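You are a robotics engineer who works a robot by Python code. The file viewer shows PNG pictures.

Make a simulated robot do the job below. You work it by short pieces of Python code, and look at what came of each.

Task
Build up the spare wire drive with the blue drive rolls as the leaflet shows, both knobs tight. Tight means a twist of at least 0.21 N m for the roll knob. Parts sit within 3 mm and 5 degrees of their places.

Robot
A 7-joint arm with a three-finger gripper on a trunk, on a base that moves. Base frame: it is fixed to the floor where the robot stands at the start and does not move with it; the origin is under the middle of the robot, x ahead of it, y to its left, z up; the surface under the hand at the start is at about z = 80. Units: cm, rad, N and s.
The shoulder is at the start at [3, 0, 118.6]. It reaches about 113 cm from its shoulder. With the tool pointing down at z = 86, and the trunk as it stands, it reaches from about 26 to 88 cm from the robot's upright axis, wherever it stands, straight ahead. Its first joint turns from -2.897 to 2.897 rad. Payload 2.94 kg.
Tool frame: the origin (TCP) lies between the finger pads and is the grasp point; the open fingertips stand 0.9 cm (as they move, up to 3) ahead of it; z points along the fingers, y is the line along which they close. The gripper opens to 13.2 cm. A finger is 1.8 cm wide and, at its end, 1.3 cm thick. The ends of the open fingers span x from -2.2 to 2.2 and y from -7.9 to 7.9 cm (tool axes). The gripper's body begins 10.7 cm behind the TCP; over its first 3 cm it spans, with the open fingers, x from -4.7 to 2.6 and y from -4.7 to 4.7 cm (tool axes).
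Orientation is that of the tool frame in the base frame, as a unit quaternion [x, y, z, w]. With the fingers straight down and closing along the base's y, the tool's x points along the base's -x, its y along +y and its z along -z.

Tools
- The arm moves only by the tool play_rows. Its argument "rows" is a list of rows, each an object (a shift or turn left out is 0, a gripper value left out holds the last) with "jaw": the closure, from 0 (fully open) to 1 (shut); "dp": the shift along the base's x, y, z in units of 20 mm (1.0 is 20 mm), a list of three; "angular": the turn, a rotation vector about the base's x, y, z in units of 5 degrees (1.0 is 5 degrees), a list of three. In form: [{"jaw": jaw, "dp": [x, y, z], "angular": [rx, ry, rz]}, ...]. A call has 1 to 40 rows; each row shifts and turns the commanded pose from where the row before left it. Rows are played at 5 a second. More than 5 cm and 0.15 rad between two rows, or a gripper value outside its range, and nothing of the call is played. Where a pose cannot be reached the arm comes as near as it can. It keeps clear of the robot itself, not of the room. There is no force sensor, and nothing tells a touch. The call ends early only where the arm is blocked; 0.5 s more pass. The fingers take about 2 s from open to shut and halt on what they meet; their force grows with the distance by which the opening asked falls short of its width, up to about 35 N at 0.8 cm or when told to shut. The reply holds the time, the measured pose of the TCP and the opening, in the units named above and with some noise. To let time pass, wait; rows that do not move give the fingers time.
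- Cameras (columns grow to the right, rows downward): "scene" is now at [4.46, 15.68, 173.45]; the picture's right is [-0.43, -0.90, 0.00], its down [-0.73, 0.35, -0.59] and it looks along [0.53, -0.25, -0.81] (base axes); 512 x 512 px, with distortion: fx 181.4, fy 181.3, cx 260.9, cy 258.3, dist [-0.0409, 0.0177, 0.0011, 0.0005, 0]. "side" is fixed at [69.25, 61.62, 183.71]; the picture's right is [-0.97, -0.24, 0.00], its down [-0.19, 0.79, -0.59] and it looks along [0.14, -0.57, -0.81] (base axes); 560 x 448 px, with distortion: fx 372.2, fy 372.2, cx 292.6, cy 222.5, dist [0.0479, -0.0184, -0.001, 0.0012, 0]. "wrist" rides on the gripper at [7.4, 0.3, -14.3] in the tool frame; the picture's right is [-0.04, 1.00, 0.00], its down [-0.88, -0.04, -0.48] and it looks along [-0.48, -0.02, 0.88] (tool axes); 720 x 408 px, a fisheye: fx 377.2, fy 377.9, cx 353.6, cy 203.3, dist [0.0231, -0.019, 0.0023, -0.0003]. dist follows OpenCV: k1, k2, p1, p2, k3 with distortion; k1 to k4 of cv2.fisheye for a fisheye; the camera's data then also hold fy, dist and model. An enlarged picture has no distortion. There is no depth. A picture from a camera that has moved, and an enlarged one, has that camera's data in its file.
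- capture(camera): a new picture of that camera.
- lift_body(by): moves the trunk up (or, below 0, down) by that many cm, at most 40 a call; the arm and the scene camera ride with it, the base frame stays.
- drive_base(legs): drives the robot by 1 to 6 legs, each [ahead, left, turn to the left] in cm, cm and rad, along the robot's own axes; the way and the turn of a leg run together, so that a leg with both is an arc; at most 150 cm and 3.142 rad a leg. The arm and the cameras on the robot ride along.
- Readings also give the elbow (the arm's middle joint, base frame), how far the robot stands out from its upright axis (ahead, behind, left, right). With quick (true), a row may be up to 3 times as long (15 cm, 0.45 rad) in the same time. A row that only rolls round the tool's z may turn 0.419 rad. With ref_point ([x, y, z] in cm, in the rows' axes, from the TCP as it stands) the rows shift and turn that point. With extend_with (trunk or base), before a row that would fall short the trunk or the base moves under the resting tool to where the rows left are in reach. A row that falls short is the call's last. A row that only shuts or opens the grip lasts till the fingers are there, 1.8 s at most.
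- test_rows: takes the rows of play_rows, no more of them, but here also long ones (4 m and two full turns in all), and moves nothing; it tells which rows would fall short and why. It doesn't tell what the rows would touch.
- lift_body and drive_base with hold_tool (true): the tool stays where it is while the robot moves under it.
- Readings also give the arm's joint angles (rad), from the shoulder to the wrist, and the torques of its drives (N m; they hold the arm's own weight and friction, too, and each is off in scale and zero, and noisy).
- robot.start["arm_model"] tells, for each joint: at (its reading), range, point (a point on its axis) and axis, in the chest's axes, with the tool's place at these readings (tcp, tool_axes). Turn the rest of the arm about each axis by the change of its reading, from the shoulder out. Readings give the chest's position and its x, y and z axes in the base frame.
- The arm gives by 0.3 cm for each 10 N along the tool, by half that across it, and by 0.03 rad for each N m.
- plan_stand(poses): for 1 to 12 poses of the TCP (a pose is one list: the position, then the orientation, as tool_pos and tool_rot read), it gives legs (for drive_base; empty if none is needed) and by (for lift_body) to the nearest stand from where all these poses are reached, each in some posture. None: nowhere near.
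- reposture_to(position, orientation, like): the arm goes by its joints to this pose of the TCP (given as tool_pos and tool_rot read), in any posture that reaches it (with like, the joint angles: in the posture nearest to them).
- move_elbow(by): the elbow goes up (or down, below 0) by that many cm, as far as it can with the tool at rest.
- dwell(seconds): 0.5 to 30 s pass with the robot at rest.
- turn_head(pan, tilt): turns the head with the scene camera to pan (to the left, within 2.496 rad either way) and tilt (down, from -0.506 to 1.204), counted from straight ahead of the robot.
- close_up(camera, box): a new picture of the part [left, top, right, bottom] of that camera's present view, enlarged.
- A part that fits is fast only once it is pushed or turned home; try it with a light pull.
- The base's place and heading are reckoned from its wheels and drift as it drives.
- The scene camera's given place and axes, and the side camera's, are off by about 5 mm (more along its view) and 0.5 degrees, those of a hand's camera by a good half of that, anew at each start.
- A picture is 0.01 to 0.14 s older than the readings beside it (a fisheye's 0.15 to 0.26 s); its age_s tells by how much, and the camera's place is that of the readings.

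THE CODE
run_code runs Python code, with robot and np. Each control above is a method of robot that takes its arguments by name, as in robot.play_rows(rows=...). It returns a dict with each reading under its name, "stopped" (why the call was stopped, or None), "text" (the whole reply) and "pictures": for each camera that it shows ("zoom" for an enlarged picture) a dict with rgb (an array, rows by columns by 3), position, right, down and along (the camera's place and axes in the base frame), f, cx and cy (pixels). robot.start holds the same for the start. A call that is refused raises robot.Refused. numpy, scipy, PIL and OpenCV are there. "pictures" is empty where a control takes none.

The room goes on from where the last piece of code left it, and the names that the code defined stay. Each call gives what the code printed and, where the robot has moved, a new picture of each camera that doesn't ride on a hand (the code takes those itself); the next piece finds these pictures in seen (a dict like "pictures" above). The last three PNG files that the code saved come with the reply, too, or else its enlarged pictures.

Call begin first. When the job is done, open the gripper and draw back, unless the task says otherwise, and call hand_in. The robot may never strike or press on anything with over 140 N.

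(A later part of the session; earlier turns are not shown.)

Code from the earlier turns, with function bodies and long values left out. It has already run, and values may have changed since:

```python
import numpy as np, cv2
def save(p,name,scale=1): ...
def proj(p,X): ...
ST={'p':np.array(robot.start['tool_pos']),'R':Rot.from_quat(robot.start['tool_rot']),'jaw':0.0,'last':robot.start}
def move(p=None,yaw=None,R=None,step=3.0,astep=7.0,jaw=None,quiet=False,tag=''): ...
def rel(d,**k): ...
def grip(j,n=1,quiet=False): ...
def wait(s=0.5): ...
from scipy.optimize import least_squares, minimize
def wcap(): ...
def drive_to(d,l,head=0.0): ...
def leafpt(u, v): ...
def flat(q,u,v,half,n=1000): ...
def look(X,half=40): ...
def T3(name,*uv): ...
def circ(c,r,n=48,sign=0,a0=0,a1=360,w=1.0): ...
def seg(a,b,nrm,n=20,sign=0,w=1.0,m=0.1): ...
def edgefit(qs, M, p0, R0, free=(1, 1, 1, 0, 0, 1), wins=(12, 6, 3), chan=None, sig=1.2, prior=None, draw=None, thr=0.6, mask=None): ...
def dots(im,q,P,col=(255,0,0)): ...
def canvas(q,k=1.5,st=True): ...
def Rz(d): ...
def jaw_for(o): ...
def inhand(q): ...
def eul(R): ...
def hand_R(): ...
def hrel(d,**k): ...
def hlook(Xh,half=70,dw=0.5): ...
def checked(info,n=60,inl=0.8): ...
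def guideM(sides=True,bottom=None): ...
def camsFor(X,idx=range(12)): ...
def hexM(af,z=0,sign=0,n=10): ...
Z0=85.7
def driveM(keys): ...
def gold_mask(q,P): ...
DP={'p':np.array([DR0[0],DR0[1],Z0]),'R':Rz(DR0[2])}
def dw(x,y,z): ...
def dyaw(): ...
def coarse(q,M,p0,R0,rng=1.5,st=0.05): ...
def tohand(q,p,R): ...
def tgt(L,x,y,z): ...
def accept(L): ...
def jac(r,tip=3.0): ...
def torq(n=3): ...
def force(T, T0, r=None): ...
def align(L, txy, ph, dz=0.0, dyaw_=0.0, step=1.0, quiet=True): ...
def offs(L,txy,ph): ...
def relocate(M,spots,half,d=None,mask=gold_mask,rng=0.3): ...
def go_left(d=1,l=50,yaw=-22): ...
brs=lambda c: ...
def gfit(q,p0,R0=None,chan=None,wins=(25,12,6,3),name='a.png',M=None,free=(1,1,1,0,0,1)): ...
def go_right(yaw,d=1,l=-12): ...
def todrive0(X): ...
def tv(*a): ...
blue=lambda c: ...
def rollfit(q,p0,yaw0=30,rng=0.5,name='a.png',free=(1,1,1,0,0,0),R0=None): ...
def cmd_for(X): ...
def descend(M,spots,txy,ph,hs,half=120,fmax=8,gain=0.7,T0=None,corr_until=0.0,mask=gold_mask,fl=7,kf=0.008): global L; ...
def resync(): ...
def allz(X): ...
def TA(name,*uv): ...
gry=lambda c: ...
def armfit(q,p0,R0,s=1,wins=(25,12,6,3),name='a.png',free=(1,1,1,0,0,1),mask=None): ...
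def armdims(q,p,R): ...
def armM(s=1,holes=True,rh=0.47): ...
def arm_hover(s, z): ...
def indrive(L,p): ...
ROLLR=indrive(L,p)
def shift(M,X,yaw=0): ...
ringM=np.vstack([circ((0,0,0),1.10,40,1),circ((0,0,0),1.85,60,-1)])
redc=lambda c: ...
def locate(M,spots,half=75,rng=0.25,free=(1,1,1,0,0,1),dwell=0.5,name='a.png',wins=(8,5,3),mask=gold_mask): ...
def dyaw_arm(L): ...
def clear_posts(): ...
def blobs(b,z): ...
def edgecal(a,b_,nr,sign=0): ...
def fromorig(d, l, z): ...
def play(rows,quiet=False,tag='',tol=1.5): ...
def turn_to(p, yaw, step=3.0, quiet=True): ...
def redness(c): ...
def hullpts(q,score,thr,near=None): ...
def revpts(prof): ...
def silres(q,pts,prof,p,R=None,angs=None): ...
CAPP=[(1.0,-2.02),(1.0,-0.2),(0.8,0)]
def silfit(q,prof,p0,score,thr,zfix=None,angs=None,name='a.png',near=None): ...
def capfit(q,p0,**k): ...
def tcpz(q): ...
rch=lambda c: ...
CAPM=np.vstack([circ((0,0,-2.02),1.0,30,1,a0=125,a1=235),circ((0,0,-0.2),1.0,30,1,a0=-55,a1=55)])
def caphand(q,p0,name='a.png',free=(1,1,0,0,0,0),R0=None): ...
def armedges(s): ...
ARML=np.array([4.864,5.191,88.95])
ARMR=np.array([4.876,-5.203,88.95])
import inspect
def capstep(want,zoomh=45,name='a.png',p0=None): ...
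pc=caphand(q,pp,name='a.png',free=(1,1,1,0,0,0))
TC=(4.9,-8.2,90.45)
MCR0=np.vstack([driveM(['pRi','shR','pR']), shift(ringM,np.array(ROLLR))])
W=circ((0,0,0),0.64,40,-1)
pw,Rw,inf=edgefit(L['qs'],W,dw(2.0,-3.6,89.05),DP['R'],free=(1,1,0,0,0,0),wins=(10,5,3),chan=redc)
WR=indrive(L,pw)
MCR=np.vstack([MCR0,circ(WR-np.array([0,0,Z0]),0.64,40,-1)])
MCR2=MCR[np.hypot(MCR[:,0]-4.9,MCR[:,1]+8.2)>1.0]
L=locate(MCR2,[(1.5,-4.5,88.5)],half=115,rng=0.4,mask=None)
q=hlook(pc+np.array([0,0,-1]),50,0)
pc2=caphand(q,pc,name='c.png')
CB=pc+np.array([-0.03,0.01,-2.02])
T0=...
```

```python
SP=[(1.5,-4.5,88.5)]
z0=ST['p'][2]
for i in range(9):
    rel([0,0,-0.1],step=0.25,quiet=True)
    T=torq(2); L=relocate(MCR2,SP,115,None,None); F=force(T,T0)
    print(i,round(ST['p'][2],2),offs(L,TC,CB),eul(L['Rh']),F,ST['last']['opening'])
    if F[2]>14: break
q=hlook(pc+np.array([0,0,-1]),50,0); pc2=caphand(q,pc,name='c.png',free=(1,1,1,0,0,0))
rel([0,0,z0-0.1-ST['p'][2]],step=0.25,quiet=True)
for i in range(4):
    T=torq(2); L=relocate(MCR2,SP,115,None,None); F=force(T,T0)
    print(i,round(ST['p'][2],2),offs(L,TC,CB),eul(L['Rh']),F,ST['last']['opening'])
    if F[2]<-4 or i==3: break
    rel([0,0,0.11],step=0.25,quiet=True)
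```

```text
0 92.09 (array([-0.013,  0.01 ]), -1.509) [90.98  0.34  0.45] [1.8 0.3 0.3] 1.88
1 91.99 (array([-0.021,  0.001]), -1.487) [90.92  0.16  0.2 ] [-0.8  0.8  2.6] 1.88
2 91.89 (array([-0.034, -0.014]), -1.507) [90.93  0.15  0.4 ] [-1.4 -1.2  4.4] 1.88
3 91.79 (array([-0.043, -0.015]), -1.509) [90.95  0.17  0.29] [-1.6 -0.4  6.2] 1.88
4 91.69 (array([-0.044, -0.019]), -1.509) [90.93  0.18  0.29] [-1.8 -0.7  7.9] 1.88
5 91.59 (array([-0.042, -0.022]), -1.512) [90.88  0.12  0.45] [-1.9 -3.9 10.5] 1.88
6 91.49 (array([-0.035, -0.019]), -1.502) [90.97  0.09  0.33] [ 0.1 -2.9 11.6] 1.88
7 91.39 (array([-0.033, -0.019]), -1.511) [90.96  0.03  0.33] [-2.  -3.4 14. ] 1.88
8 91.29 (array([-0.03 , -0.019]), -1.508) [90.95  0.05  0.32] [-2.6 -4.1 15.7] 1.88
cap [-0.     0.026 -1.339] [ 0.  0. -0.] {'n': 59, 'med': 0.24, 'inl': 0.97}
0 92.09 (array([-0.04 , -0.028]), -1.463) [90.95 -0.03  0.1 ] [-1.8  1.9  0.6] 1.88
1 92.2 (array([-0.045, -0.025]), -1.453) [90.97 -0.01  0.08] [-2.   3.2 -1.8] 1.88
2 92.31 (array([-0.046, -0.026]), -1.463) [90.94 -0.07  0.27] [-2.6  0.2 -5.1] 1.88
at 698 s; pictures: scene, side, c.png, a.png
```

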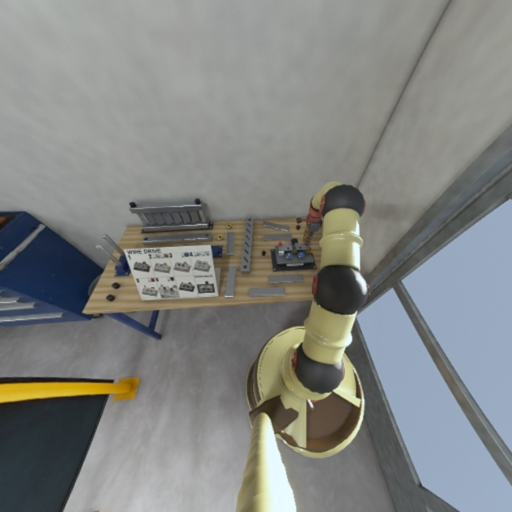

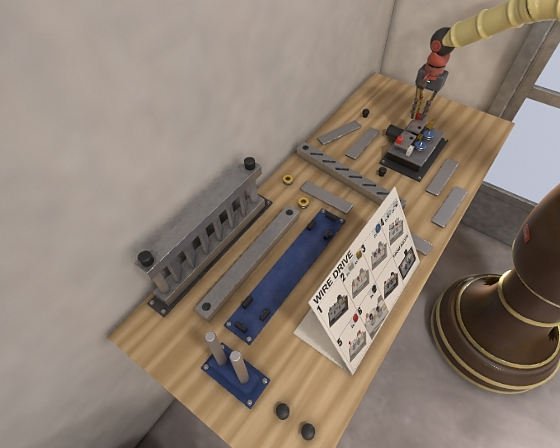

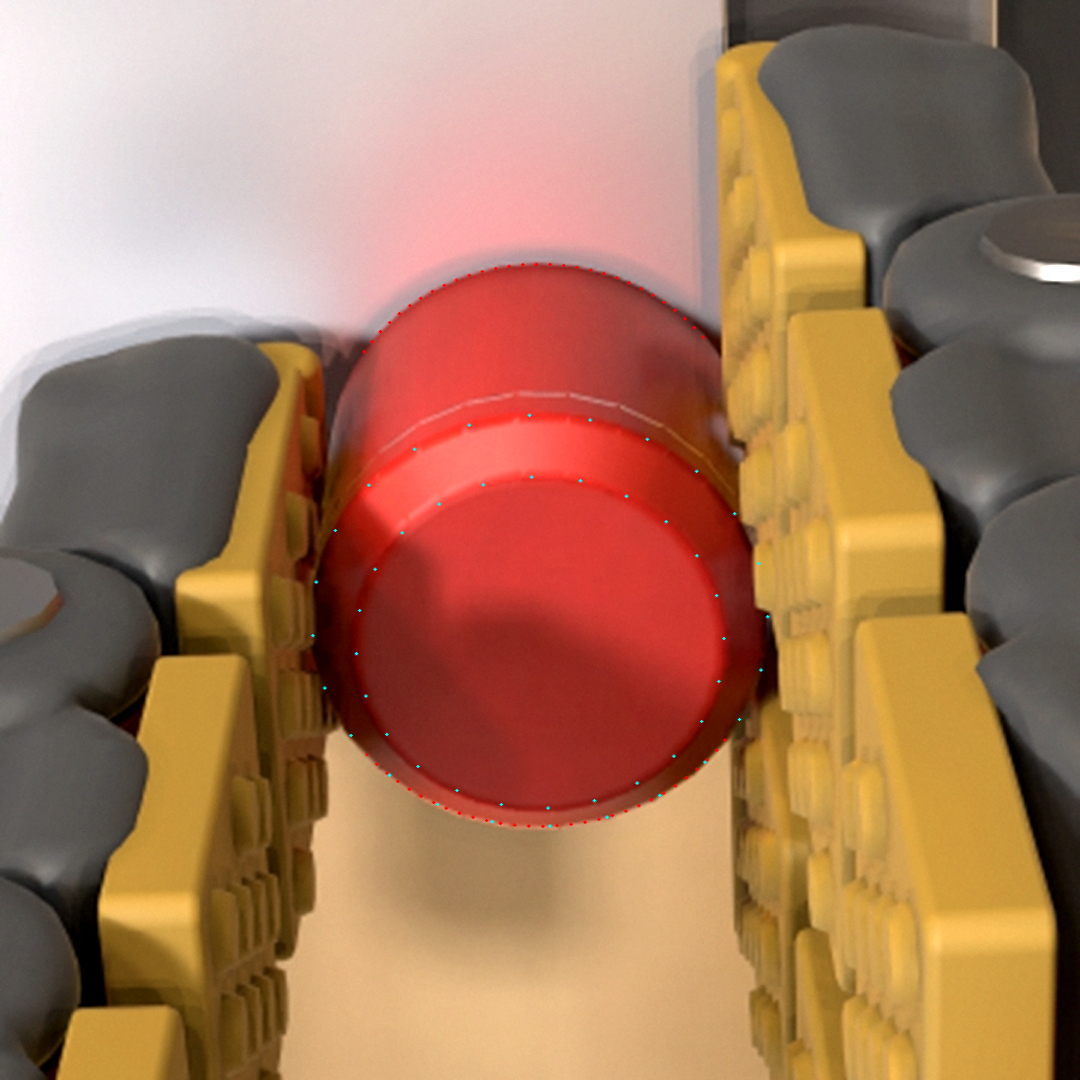

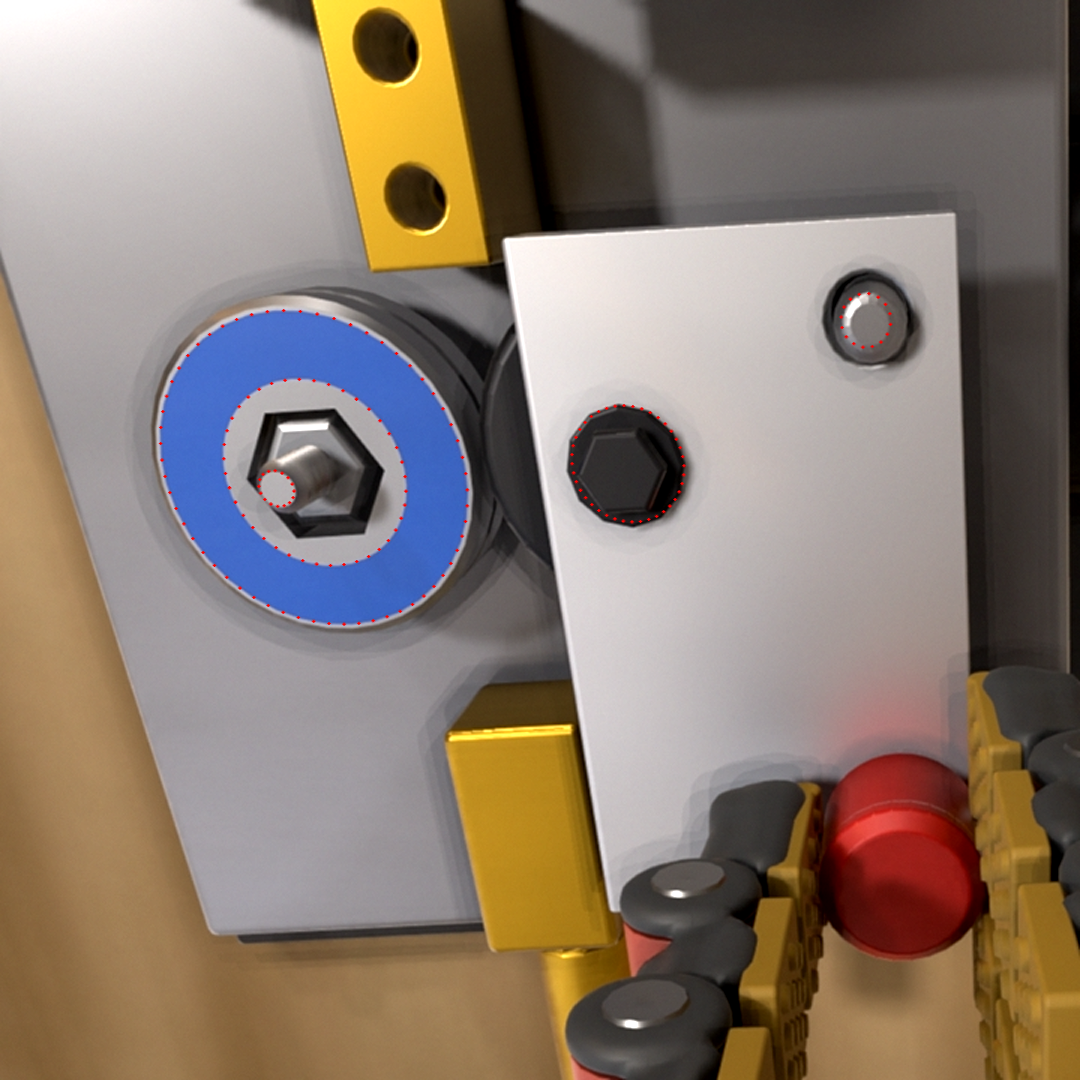

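```python
rel([0,0,-0.33],step=0.25,quiet=True)
grip(jaw_for(3.6)); wait(0.5)
rel([0,0,5],step=1.5)
L=locate(MCR2,SP,half=120,rng=0.4,mask=None); accept(L)
q=look(dw(4.9,-8.2,90),40)
CAPR=capfit(q,dw(4.9,-8.2,90.9),name='a.png'); print('cap in drive',indrive(L,CAPR))
rel([0,0,4],quiet=True)
K1=dw(5.06,18.3,82.3)
turn_to(dw(5.06,14,101),dyaw())
move(K1+np.array([0,0,11]))
wait(0.5); b=wcap(); im=canvas(b); dots(im,b,np.array([K1]),(0,255,255)); save(im,'b.png')
qk1=look(K1-np.array([0,0,1]),35); save(canvas(qk1),'c.png')
```

```text
grip t 699.5 pos [53.97, -63.75, 92.12] err [-0.62  0.94  0.14] yaw [-109.38    0.32    0.05] roterr [0.05 0.32 0.09] open 3.56 stop None
 t 701.3 pos [54.1, -63.92, 97.04] err [-0.49  0.77  0.06] yaw [-109.38    0.32    0.05] roterr [0.05 0.32 0.09] open 3.56 stop None
sil [ 53.914 -64.066  90.953] 0.47
cap in drive [ 4.907 -8.273 91.021]
 t 708.7 pos [61.88, -37.73, 93.62] err [-0.58  1.18  0.39] yaw [-18.3   -0.08  -0.24] roterr [-0.24 -0.08  0.14] open 3.56 stop None
at 710 s; pictures: scene, side, a.png, b.png, c.png
```

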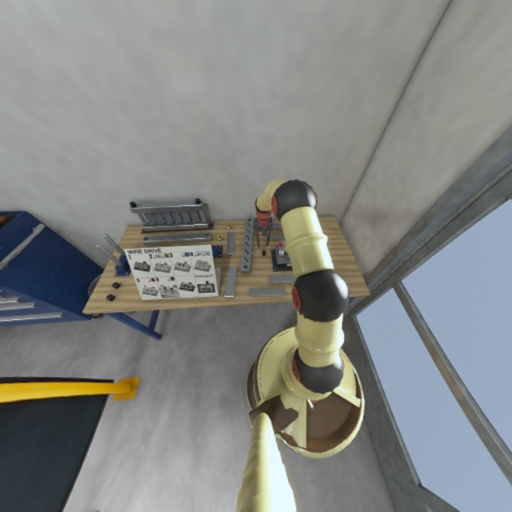

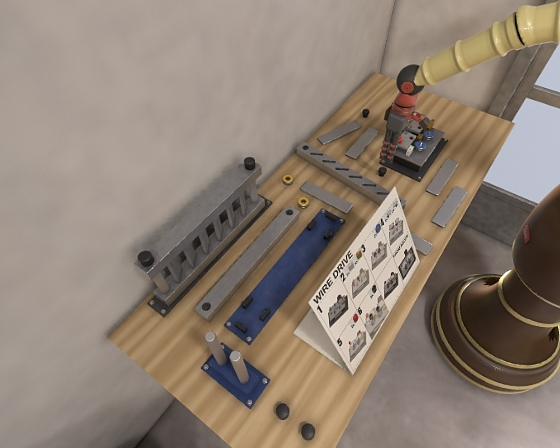

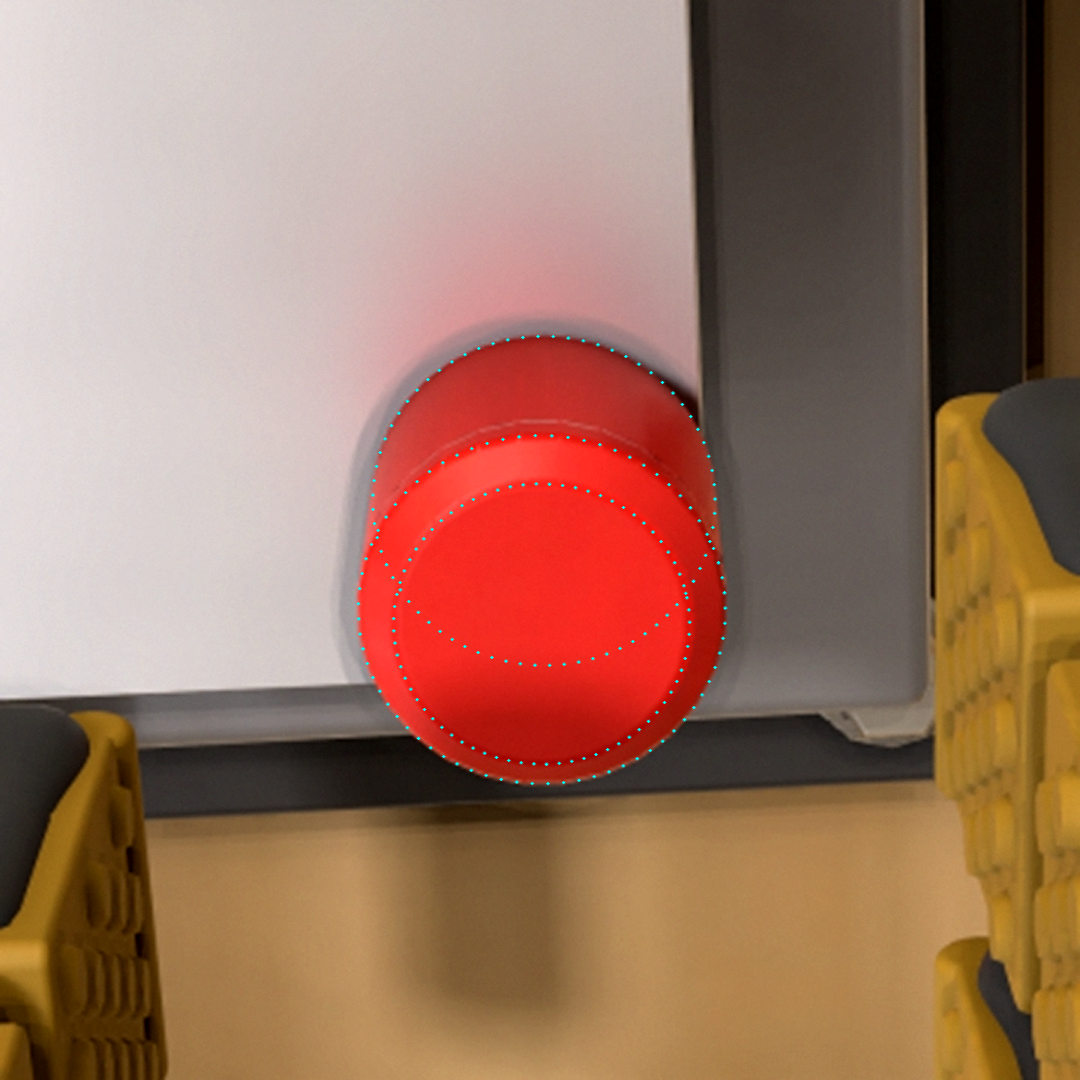

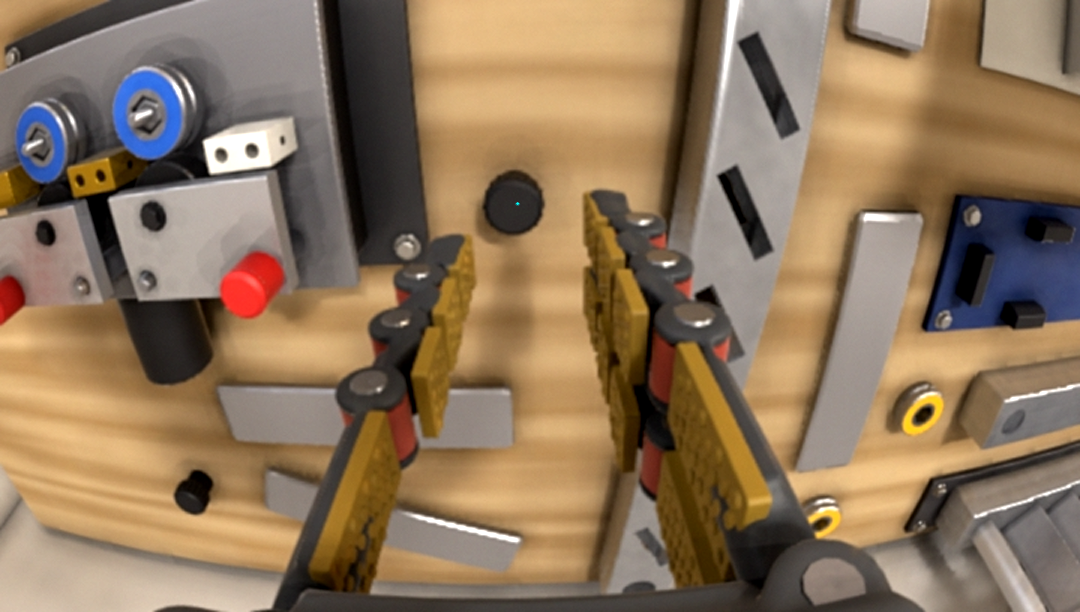

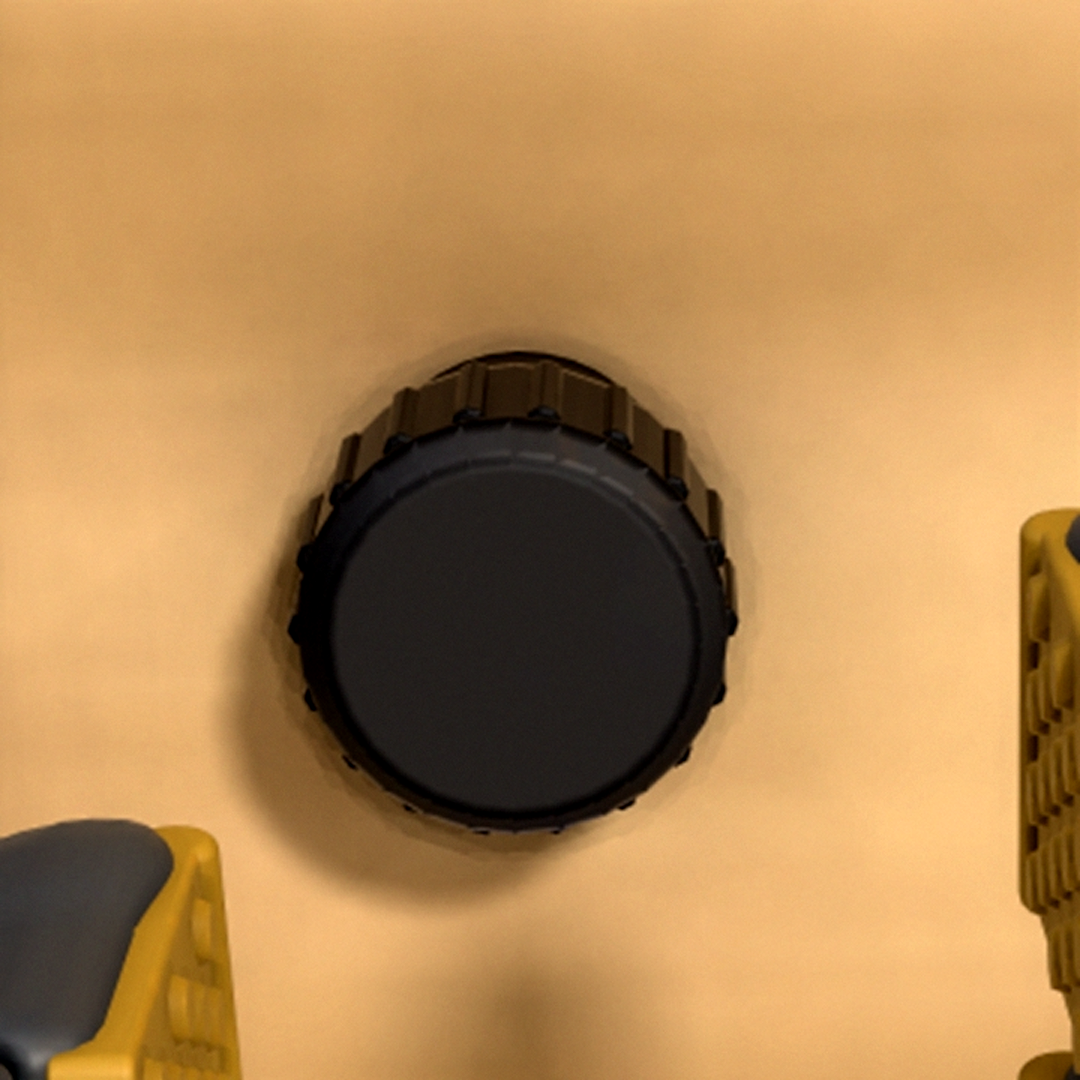

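```python
move(dw(5.06-13,18.3,90.5))
qk2=look(K1-np.array([0,0,1]),28); save(canvas(qk2),'a.png')
move(dw(5.06-5,18.3,89.0),quiet=True)
qk3=look(K1-np.array([0,0,1]),35); save(canvas(qk3),'b.png')
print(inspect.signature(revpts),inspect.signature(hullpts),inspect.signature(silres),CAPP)
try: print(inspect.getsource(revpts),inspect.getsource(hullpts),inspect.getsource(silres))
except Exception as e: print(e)
```

```text
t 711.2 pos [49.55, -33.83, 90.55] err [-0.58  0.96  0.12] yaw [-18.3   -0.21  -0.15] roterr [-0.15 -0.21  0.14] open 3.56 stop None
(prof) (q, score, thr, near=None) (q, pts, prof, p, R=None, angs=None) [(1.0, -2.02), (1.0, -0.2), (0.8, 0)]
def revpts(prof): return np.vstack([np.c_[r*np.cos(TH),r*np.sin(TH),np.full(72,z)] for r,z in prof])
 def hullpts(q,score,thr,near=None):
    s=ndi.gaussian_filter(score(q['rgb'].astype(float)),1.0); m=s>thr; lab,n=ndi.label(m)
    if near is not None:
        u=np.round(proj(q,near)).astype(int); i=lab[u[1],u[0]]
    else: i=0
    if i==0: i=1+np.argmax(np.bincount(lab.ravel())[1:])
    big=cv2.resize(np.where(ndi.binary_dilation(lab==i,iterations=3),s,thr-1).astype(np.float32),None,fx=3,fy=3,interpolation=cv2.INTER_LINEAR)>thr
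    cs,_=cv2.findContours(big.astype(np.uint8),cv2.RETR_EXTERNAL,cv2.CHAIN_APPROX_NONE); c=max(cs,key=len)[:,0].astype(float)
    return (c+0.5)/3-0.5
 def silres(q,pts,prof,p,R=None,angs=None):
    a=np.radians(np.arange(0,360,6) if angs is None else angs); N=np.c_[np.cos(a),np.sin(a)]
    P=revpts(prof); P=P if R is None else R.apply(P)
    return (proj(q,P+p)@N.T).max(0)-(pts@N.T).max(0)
at 713 s; pictures: scene, side, a.png, b.png
```

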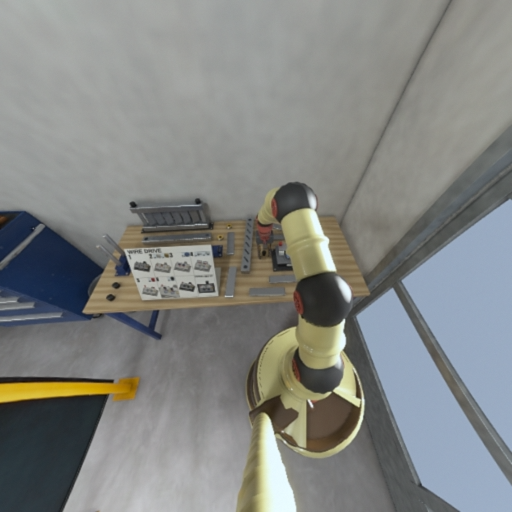

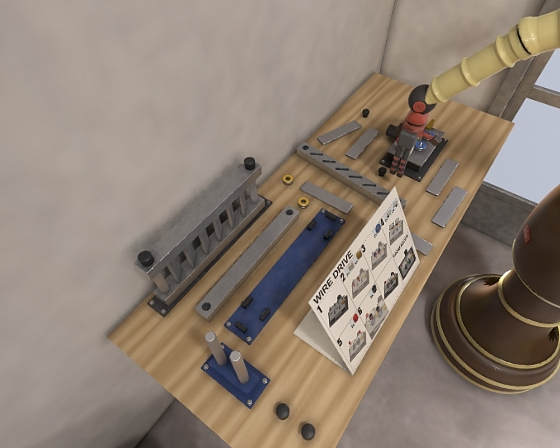

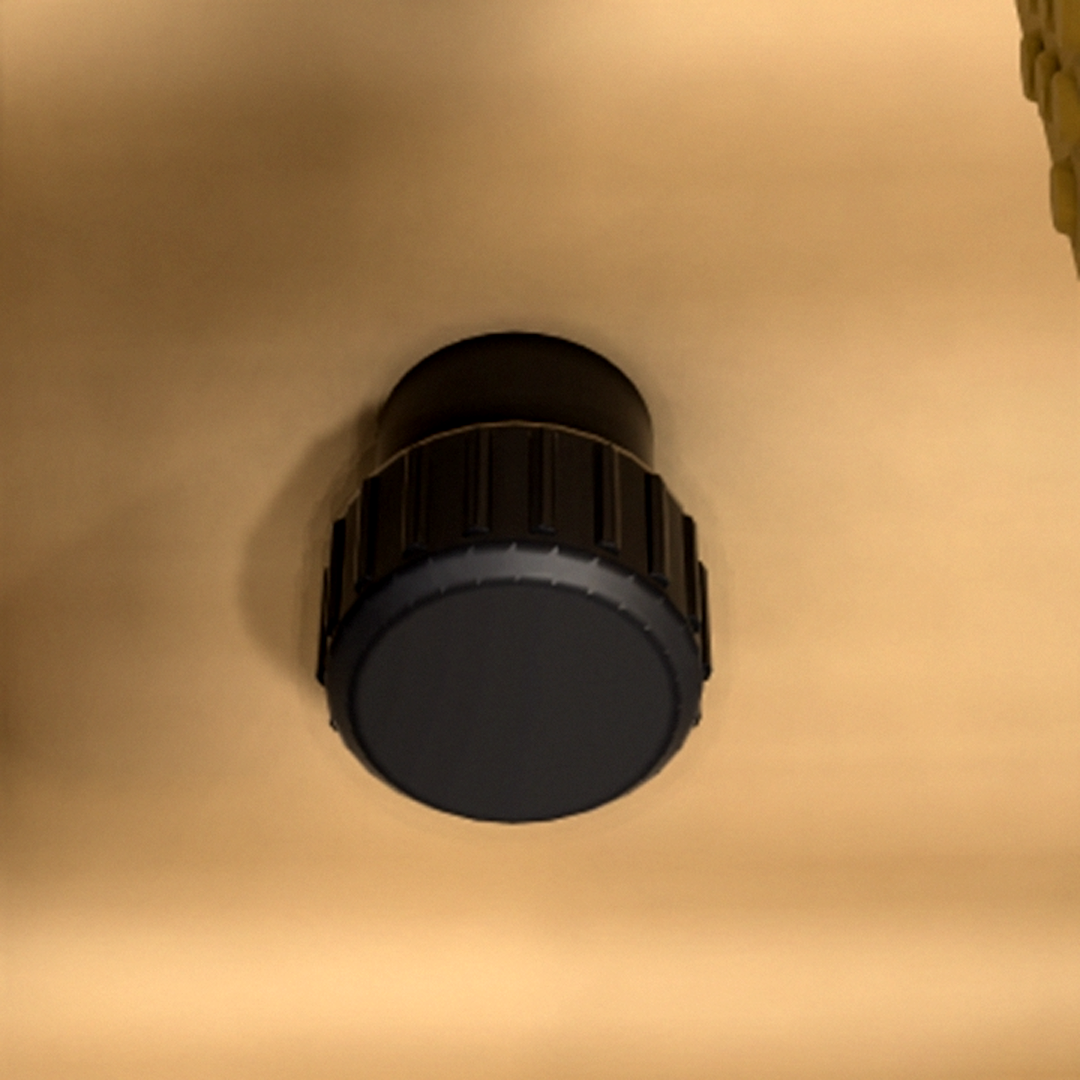

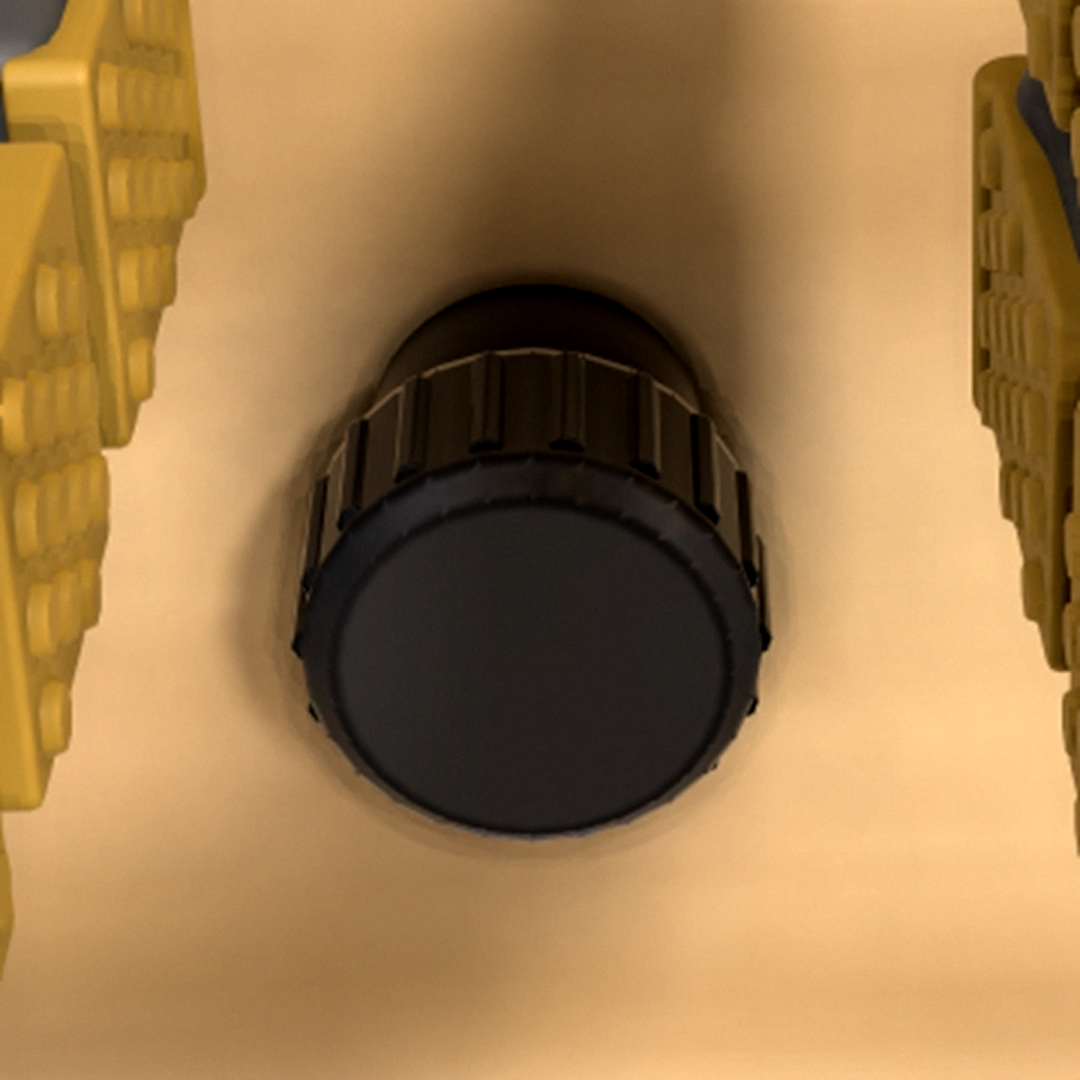

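```python
dark=lambda a:-a[...,0]
QS=[qk1,qk2,qk3]
HS=[hullpts(q,dark,-55,K1) for q in QS]
def kprof(x): rn,H,R,hh,ch=x; return [(rn,-H),(R,-hh),(R,-ch),(R-ch-0.03,0)]
def res(x):
    out=[]
    for i,(q,h) in enumerate(zip(QS,HS)):
        out.append(silres(q,h,kprof(x[3:8]),x[:3]+x[8+3*i:11+3*i]))
    return np.r_[np.concatenate(out),x[8:]*20,(x[7]-0.2)*30,(x[2]-x[4]-80.05)*20]
s=least_squares(res,np.r_[K1,1.0,2.6,1.3,1.4,0.2,np.zeros(9)],loss='soft_l1'); print(s.x[:3],s.x[3:8],s.x[8:],np.abs(s.fun).mean())
KX=s.x
for i,n in enumerate('cab'):
    im=canvas(QS[i]); dots(im,QS[i],revpts(kprof(KX[3:8]))+KX[:3]+KX[8+3*i:11+3*i],(0,255,255)); save(im,n+'.png')
```

```text
[ 62.446 -39.073  82.926] [1.106 2.854 1.443 1.325 0.2  ] [ 0.006 -0.006  0.018  0.091 -0.083 -0.115 -0.334  0.268  0.233] 1.2995801158133162
at 713 s; pictures: c.png, a.png, b.png
```

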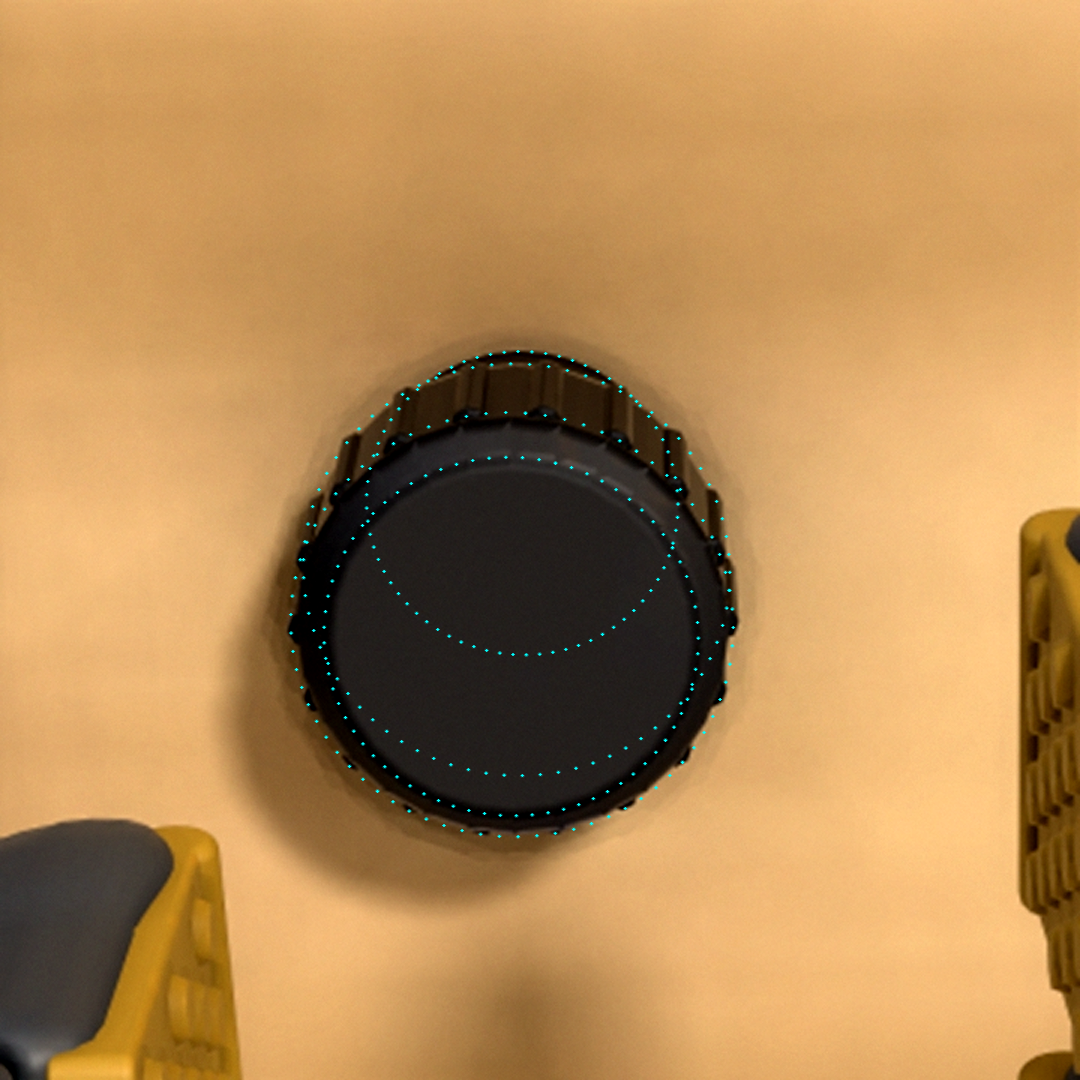

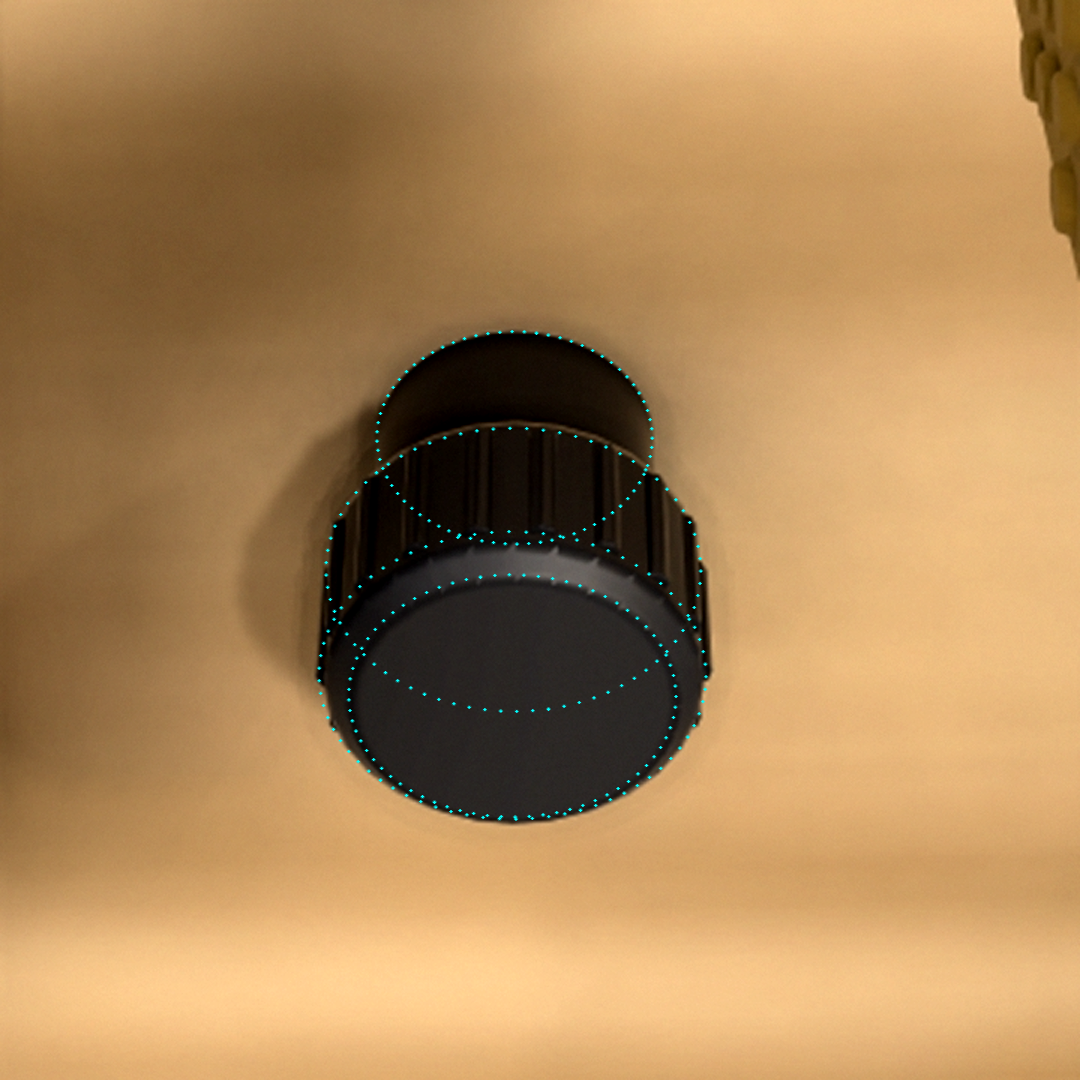

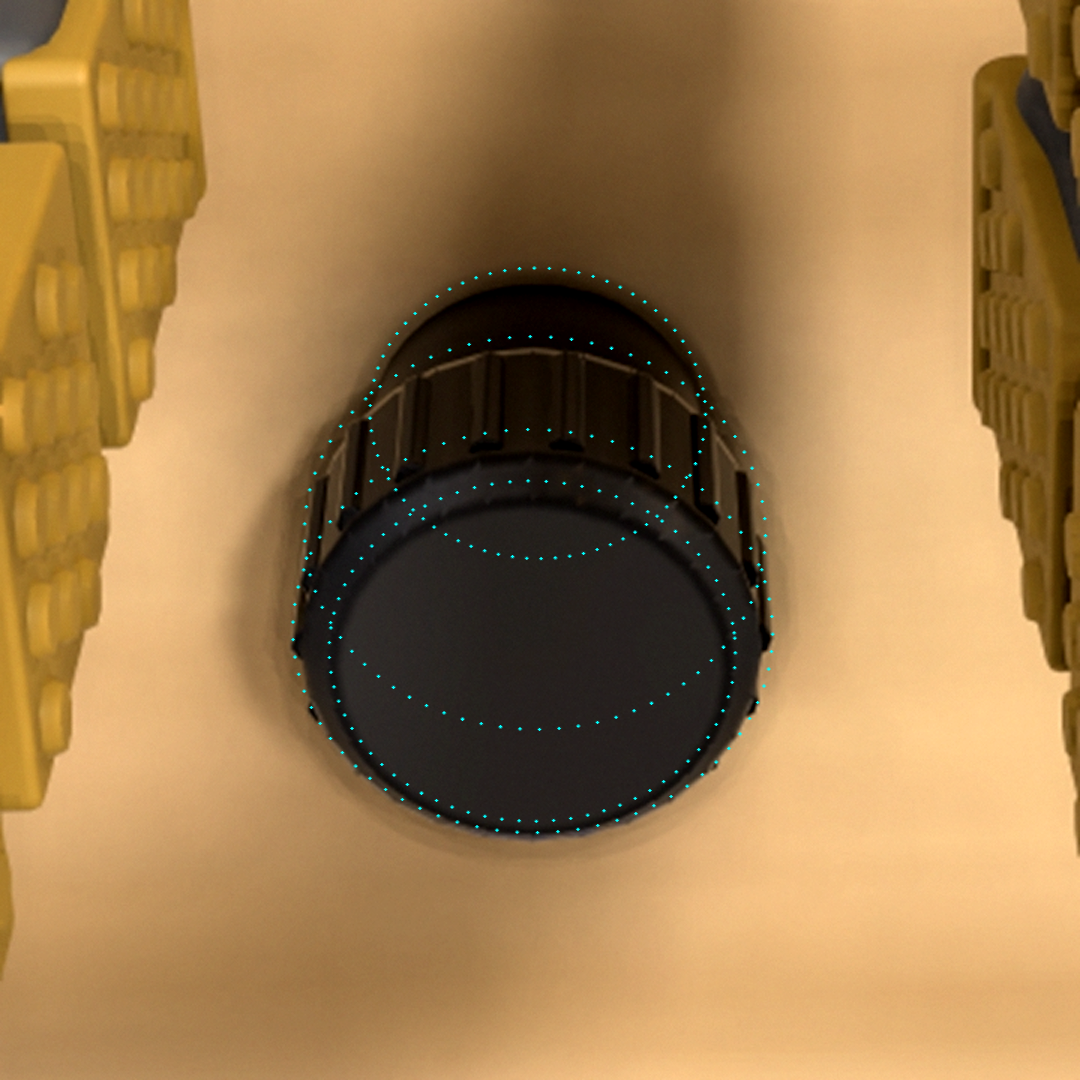

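```python
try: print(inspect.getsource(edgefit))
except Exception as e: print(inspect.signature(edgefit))
print(np.round(CAPM[::10],2))
ims=[]
for q in QS:
    g=(np.clip(q['rgb'].astype(float)/90,0,1)**0.7*255).astype(np.uint8); ims.append(cv2.resize(g[180:600,150:570],None,fx=2.5,fy=2.5,interpolation=cv2.INTER_CUBIC))
save(ims[1],'a.png'); save(ims[2],'b.png')
```

```text
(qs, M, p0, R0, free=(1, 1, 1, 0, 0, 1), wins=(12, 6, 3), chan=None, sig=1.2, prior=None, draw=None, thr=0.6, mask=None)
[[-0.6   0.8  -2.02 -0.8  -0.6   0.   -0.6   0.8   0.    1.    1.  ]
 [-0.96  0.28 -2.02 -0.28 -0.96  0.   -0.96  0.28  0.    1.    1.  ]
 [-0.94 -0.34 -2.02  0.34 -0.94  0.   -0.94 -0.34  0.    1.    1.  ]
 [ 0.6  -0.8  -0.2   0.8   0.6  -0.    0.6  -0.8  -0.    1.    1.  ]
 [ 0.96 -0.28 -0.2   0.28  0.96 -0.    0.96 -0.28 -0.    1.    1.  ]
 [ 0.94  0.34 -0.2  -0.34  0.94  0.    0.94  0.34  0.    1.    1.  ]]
at 713 s; pictures: a.png, b.png
```

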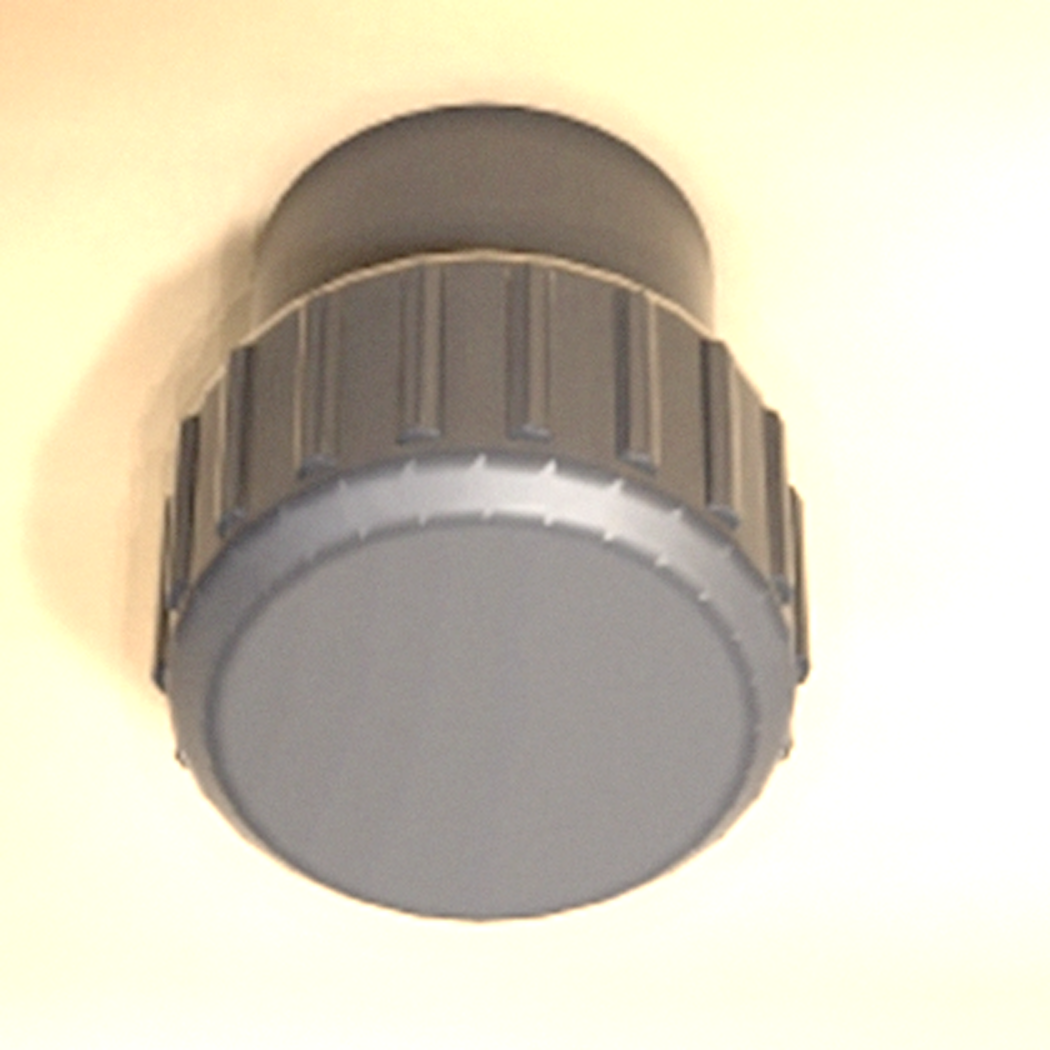

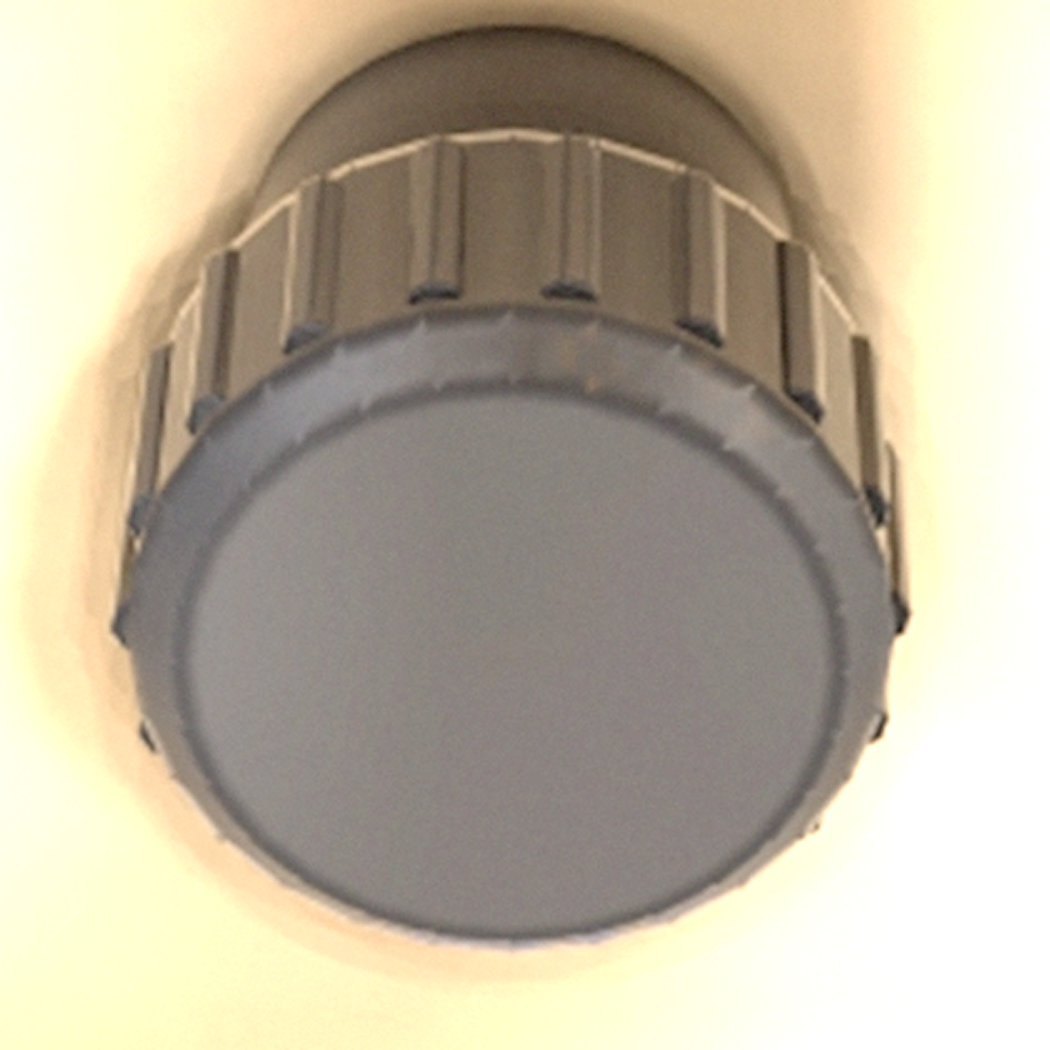

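```python
def ext(q,p,r,z):
    P=proj(q,revpts([(r,z)])+p); P=(P+0.5-[150,180])*2.5-0.5
    return dict(t=P[:,1].min(),b=P[:,1].max(),l=P[:,0].min(),r=P[:,0].max())
obs={1:[('n','t',104),('n','l',253),('n','r',712),('h','t',252),('c','t',455),('f','t',516),('f','l',208),('f','r',760),('f','b',920),('c','l',168),('c','r',797)],
     2:[('n','t',27),('h','t',130),('c','t',306),('f','t',385),('f','l',180),('f','r',845),('f','b',940),('c','b',950),('c','l',130),('c','r',897)]}
def res(x):
    rn,H,R,hh,ch,rf=x[6:]; rings=dict(n=(rn,-H),h=(R,-hh),c=(R,-ch),f=(rf,0)); out=[]
    for j,i in enumerate((1,2)):
        E={k:ext(QS[i],x[3*j:3*j+3],*v) for k,v in rings.items()}
        out+=[E[k][s]-v for k,s,v in obs[i]]
    return np.r_[out,(R-1.4)*500]
s=least_squares(res,np.r_[KX[:3],KX[:3],1.1,2.85,1.4,1.4,0.2,1.2]); print(s.x,s.fun.round(1))
```

```text
[ 62.424 -39.096  83.001  62.35  -38.897  82.944   1.099   2.881   1.4     1.497   0.194   1.209] [ 0.7  2.9  2.7 -0.4 -2.8  0.7 -0.  -4.3  1.9 -1.1  0.3 -0.7  0.5  2.5 -2.4 -0.4  0.7 -0.4  0.6  0.4 -0.7  0. ]
at 713 s; pictures: none, as the robot has not moved
```

```python
KP=[(1.1,-2.9),(1.4,-1.5),(1.4,-0.2),(1.2,0)]
KM=np.vstack([circ((0,0,-2.9),1.1,30,1,140,220),circ((0,0,-0.2),1.4,40,1,-55,55)])
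def bright(im): return (np.clip(im.astype(float)/160,0,1)**0.6*255).astype(np.uint8)
def knobhand(q,p0,name='a.png',free=(1,1,1,0,0,0),M=None,wins=(16,8,4),R0=None):
    q2=dict(q); q2['rgb']=bright(q['rgb']); im=canvas(q2)
    p,R,info=edgefit(q2,KM if M is None else M,np.array(p0,float),Rz(0) if R0 is None else R0,free=free,wins=wins,chan=redc,draw=im,thr=1.5)
    dots(im,q,R.apply(revpts([(1.2,0)]))[::3]+p,(0,255,255)); dots(im,q,R.apply(revpts([(1.4,-1.5)]))[24:49:2]+p,(0,255,255))
    if name: save(im,name)
    print('knob',p,eul(R),info); return p
K1=np.array([62.39,-39.0,82.97])
grip(jaw_for(4.0))
off=ST['p']-np.array(ST['last']['tool_pos']); off[2]=0
move(K1+off+[0,0,6.2],step=1.5)
q=hlook(np.array([0,0,-7.4]),45)
p0=tohand(q['world'],K1,Rz(0))[0]; print(p0)
p=knobhand(q,p0,wins=(30,14,6,4)); print(tcpz(q)+p[2])
```

```text
grip t 714.3 pos [57.14, -36.52, 88.96] err [-0.58  0.8   0.03] yaw [-18.3   -0.09  -0.13] roterr [-0.13 -0.09  0.14] open 4.01 stop None
 t 715.6 pos [62.17, -38.96, 89.34] err [-0.8   0.84  0.17] yaw [-18.3   -0.09  -0.13] roterr [-0.13 -0.09  0.14] open 4.01 stop None
[ 0.202  0.123 -6.515]
knob [ 0.727  0.112 -7.877] [ 0.  0. -0.] {'n': 65, 'med': 1.44, 'inl': 0.51}
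81.60785372218163
at 716 s; pictures: scene, side, a.png
```

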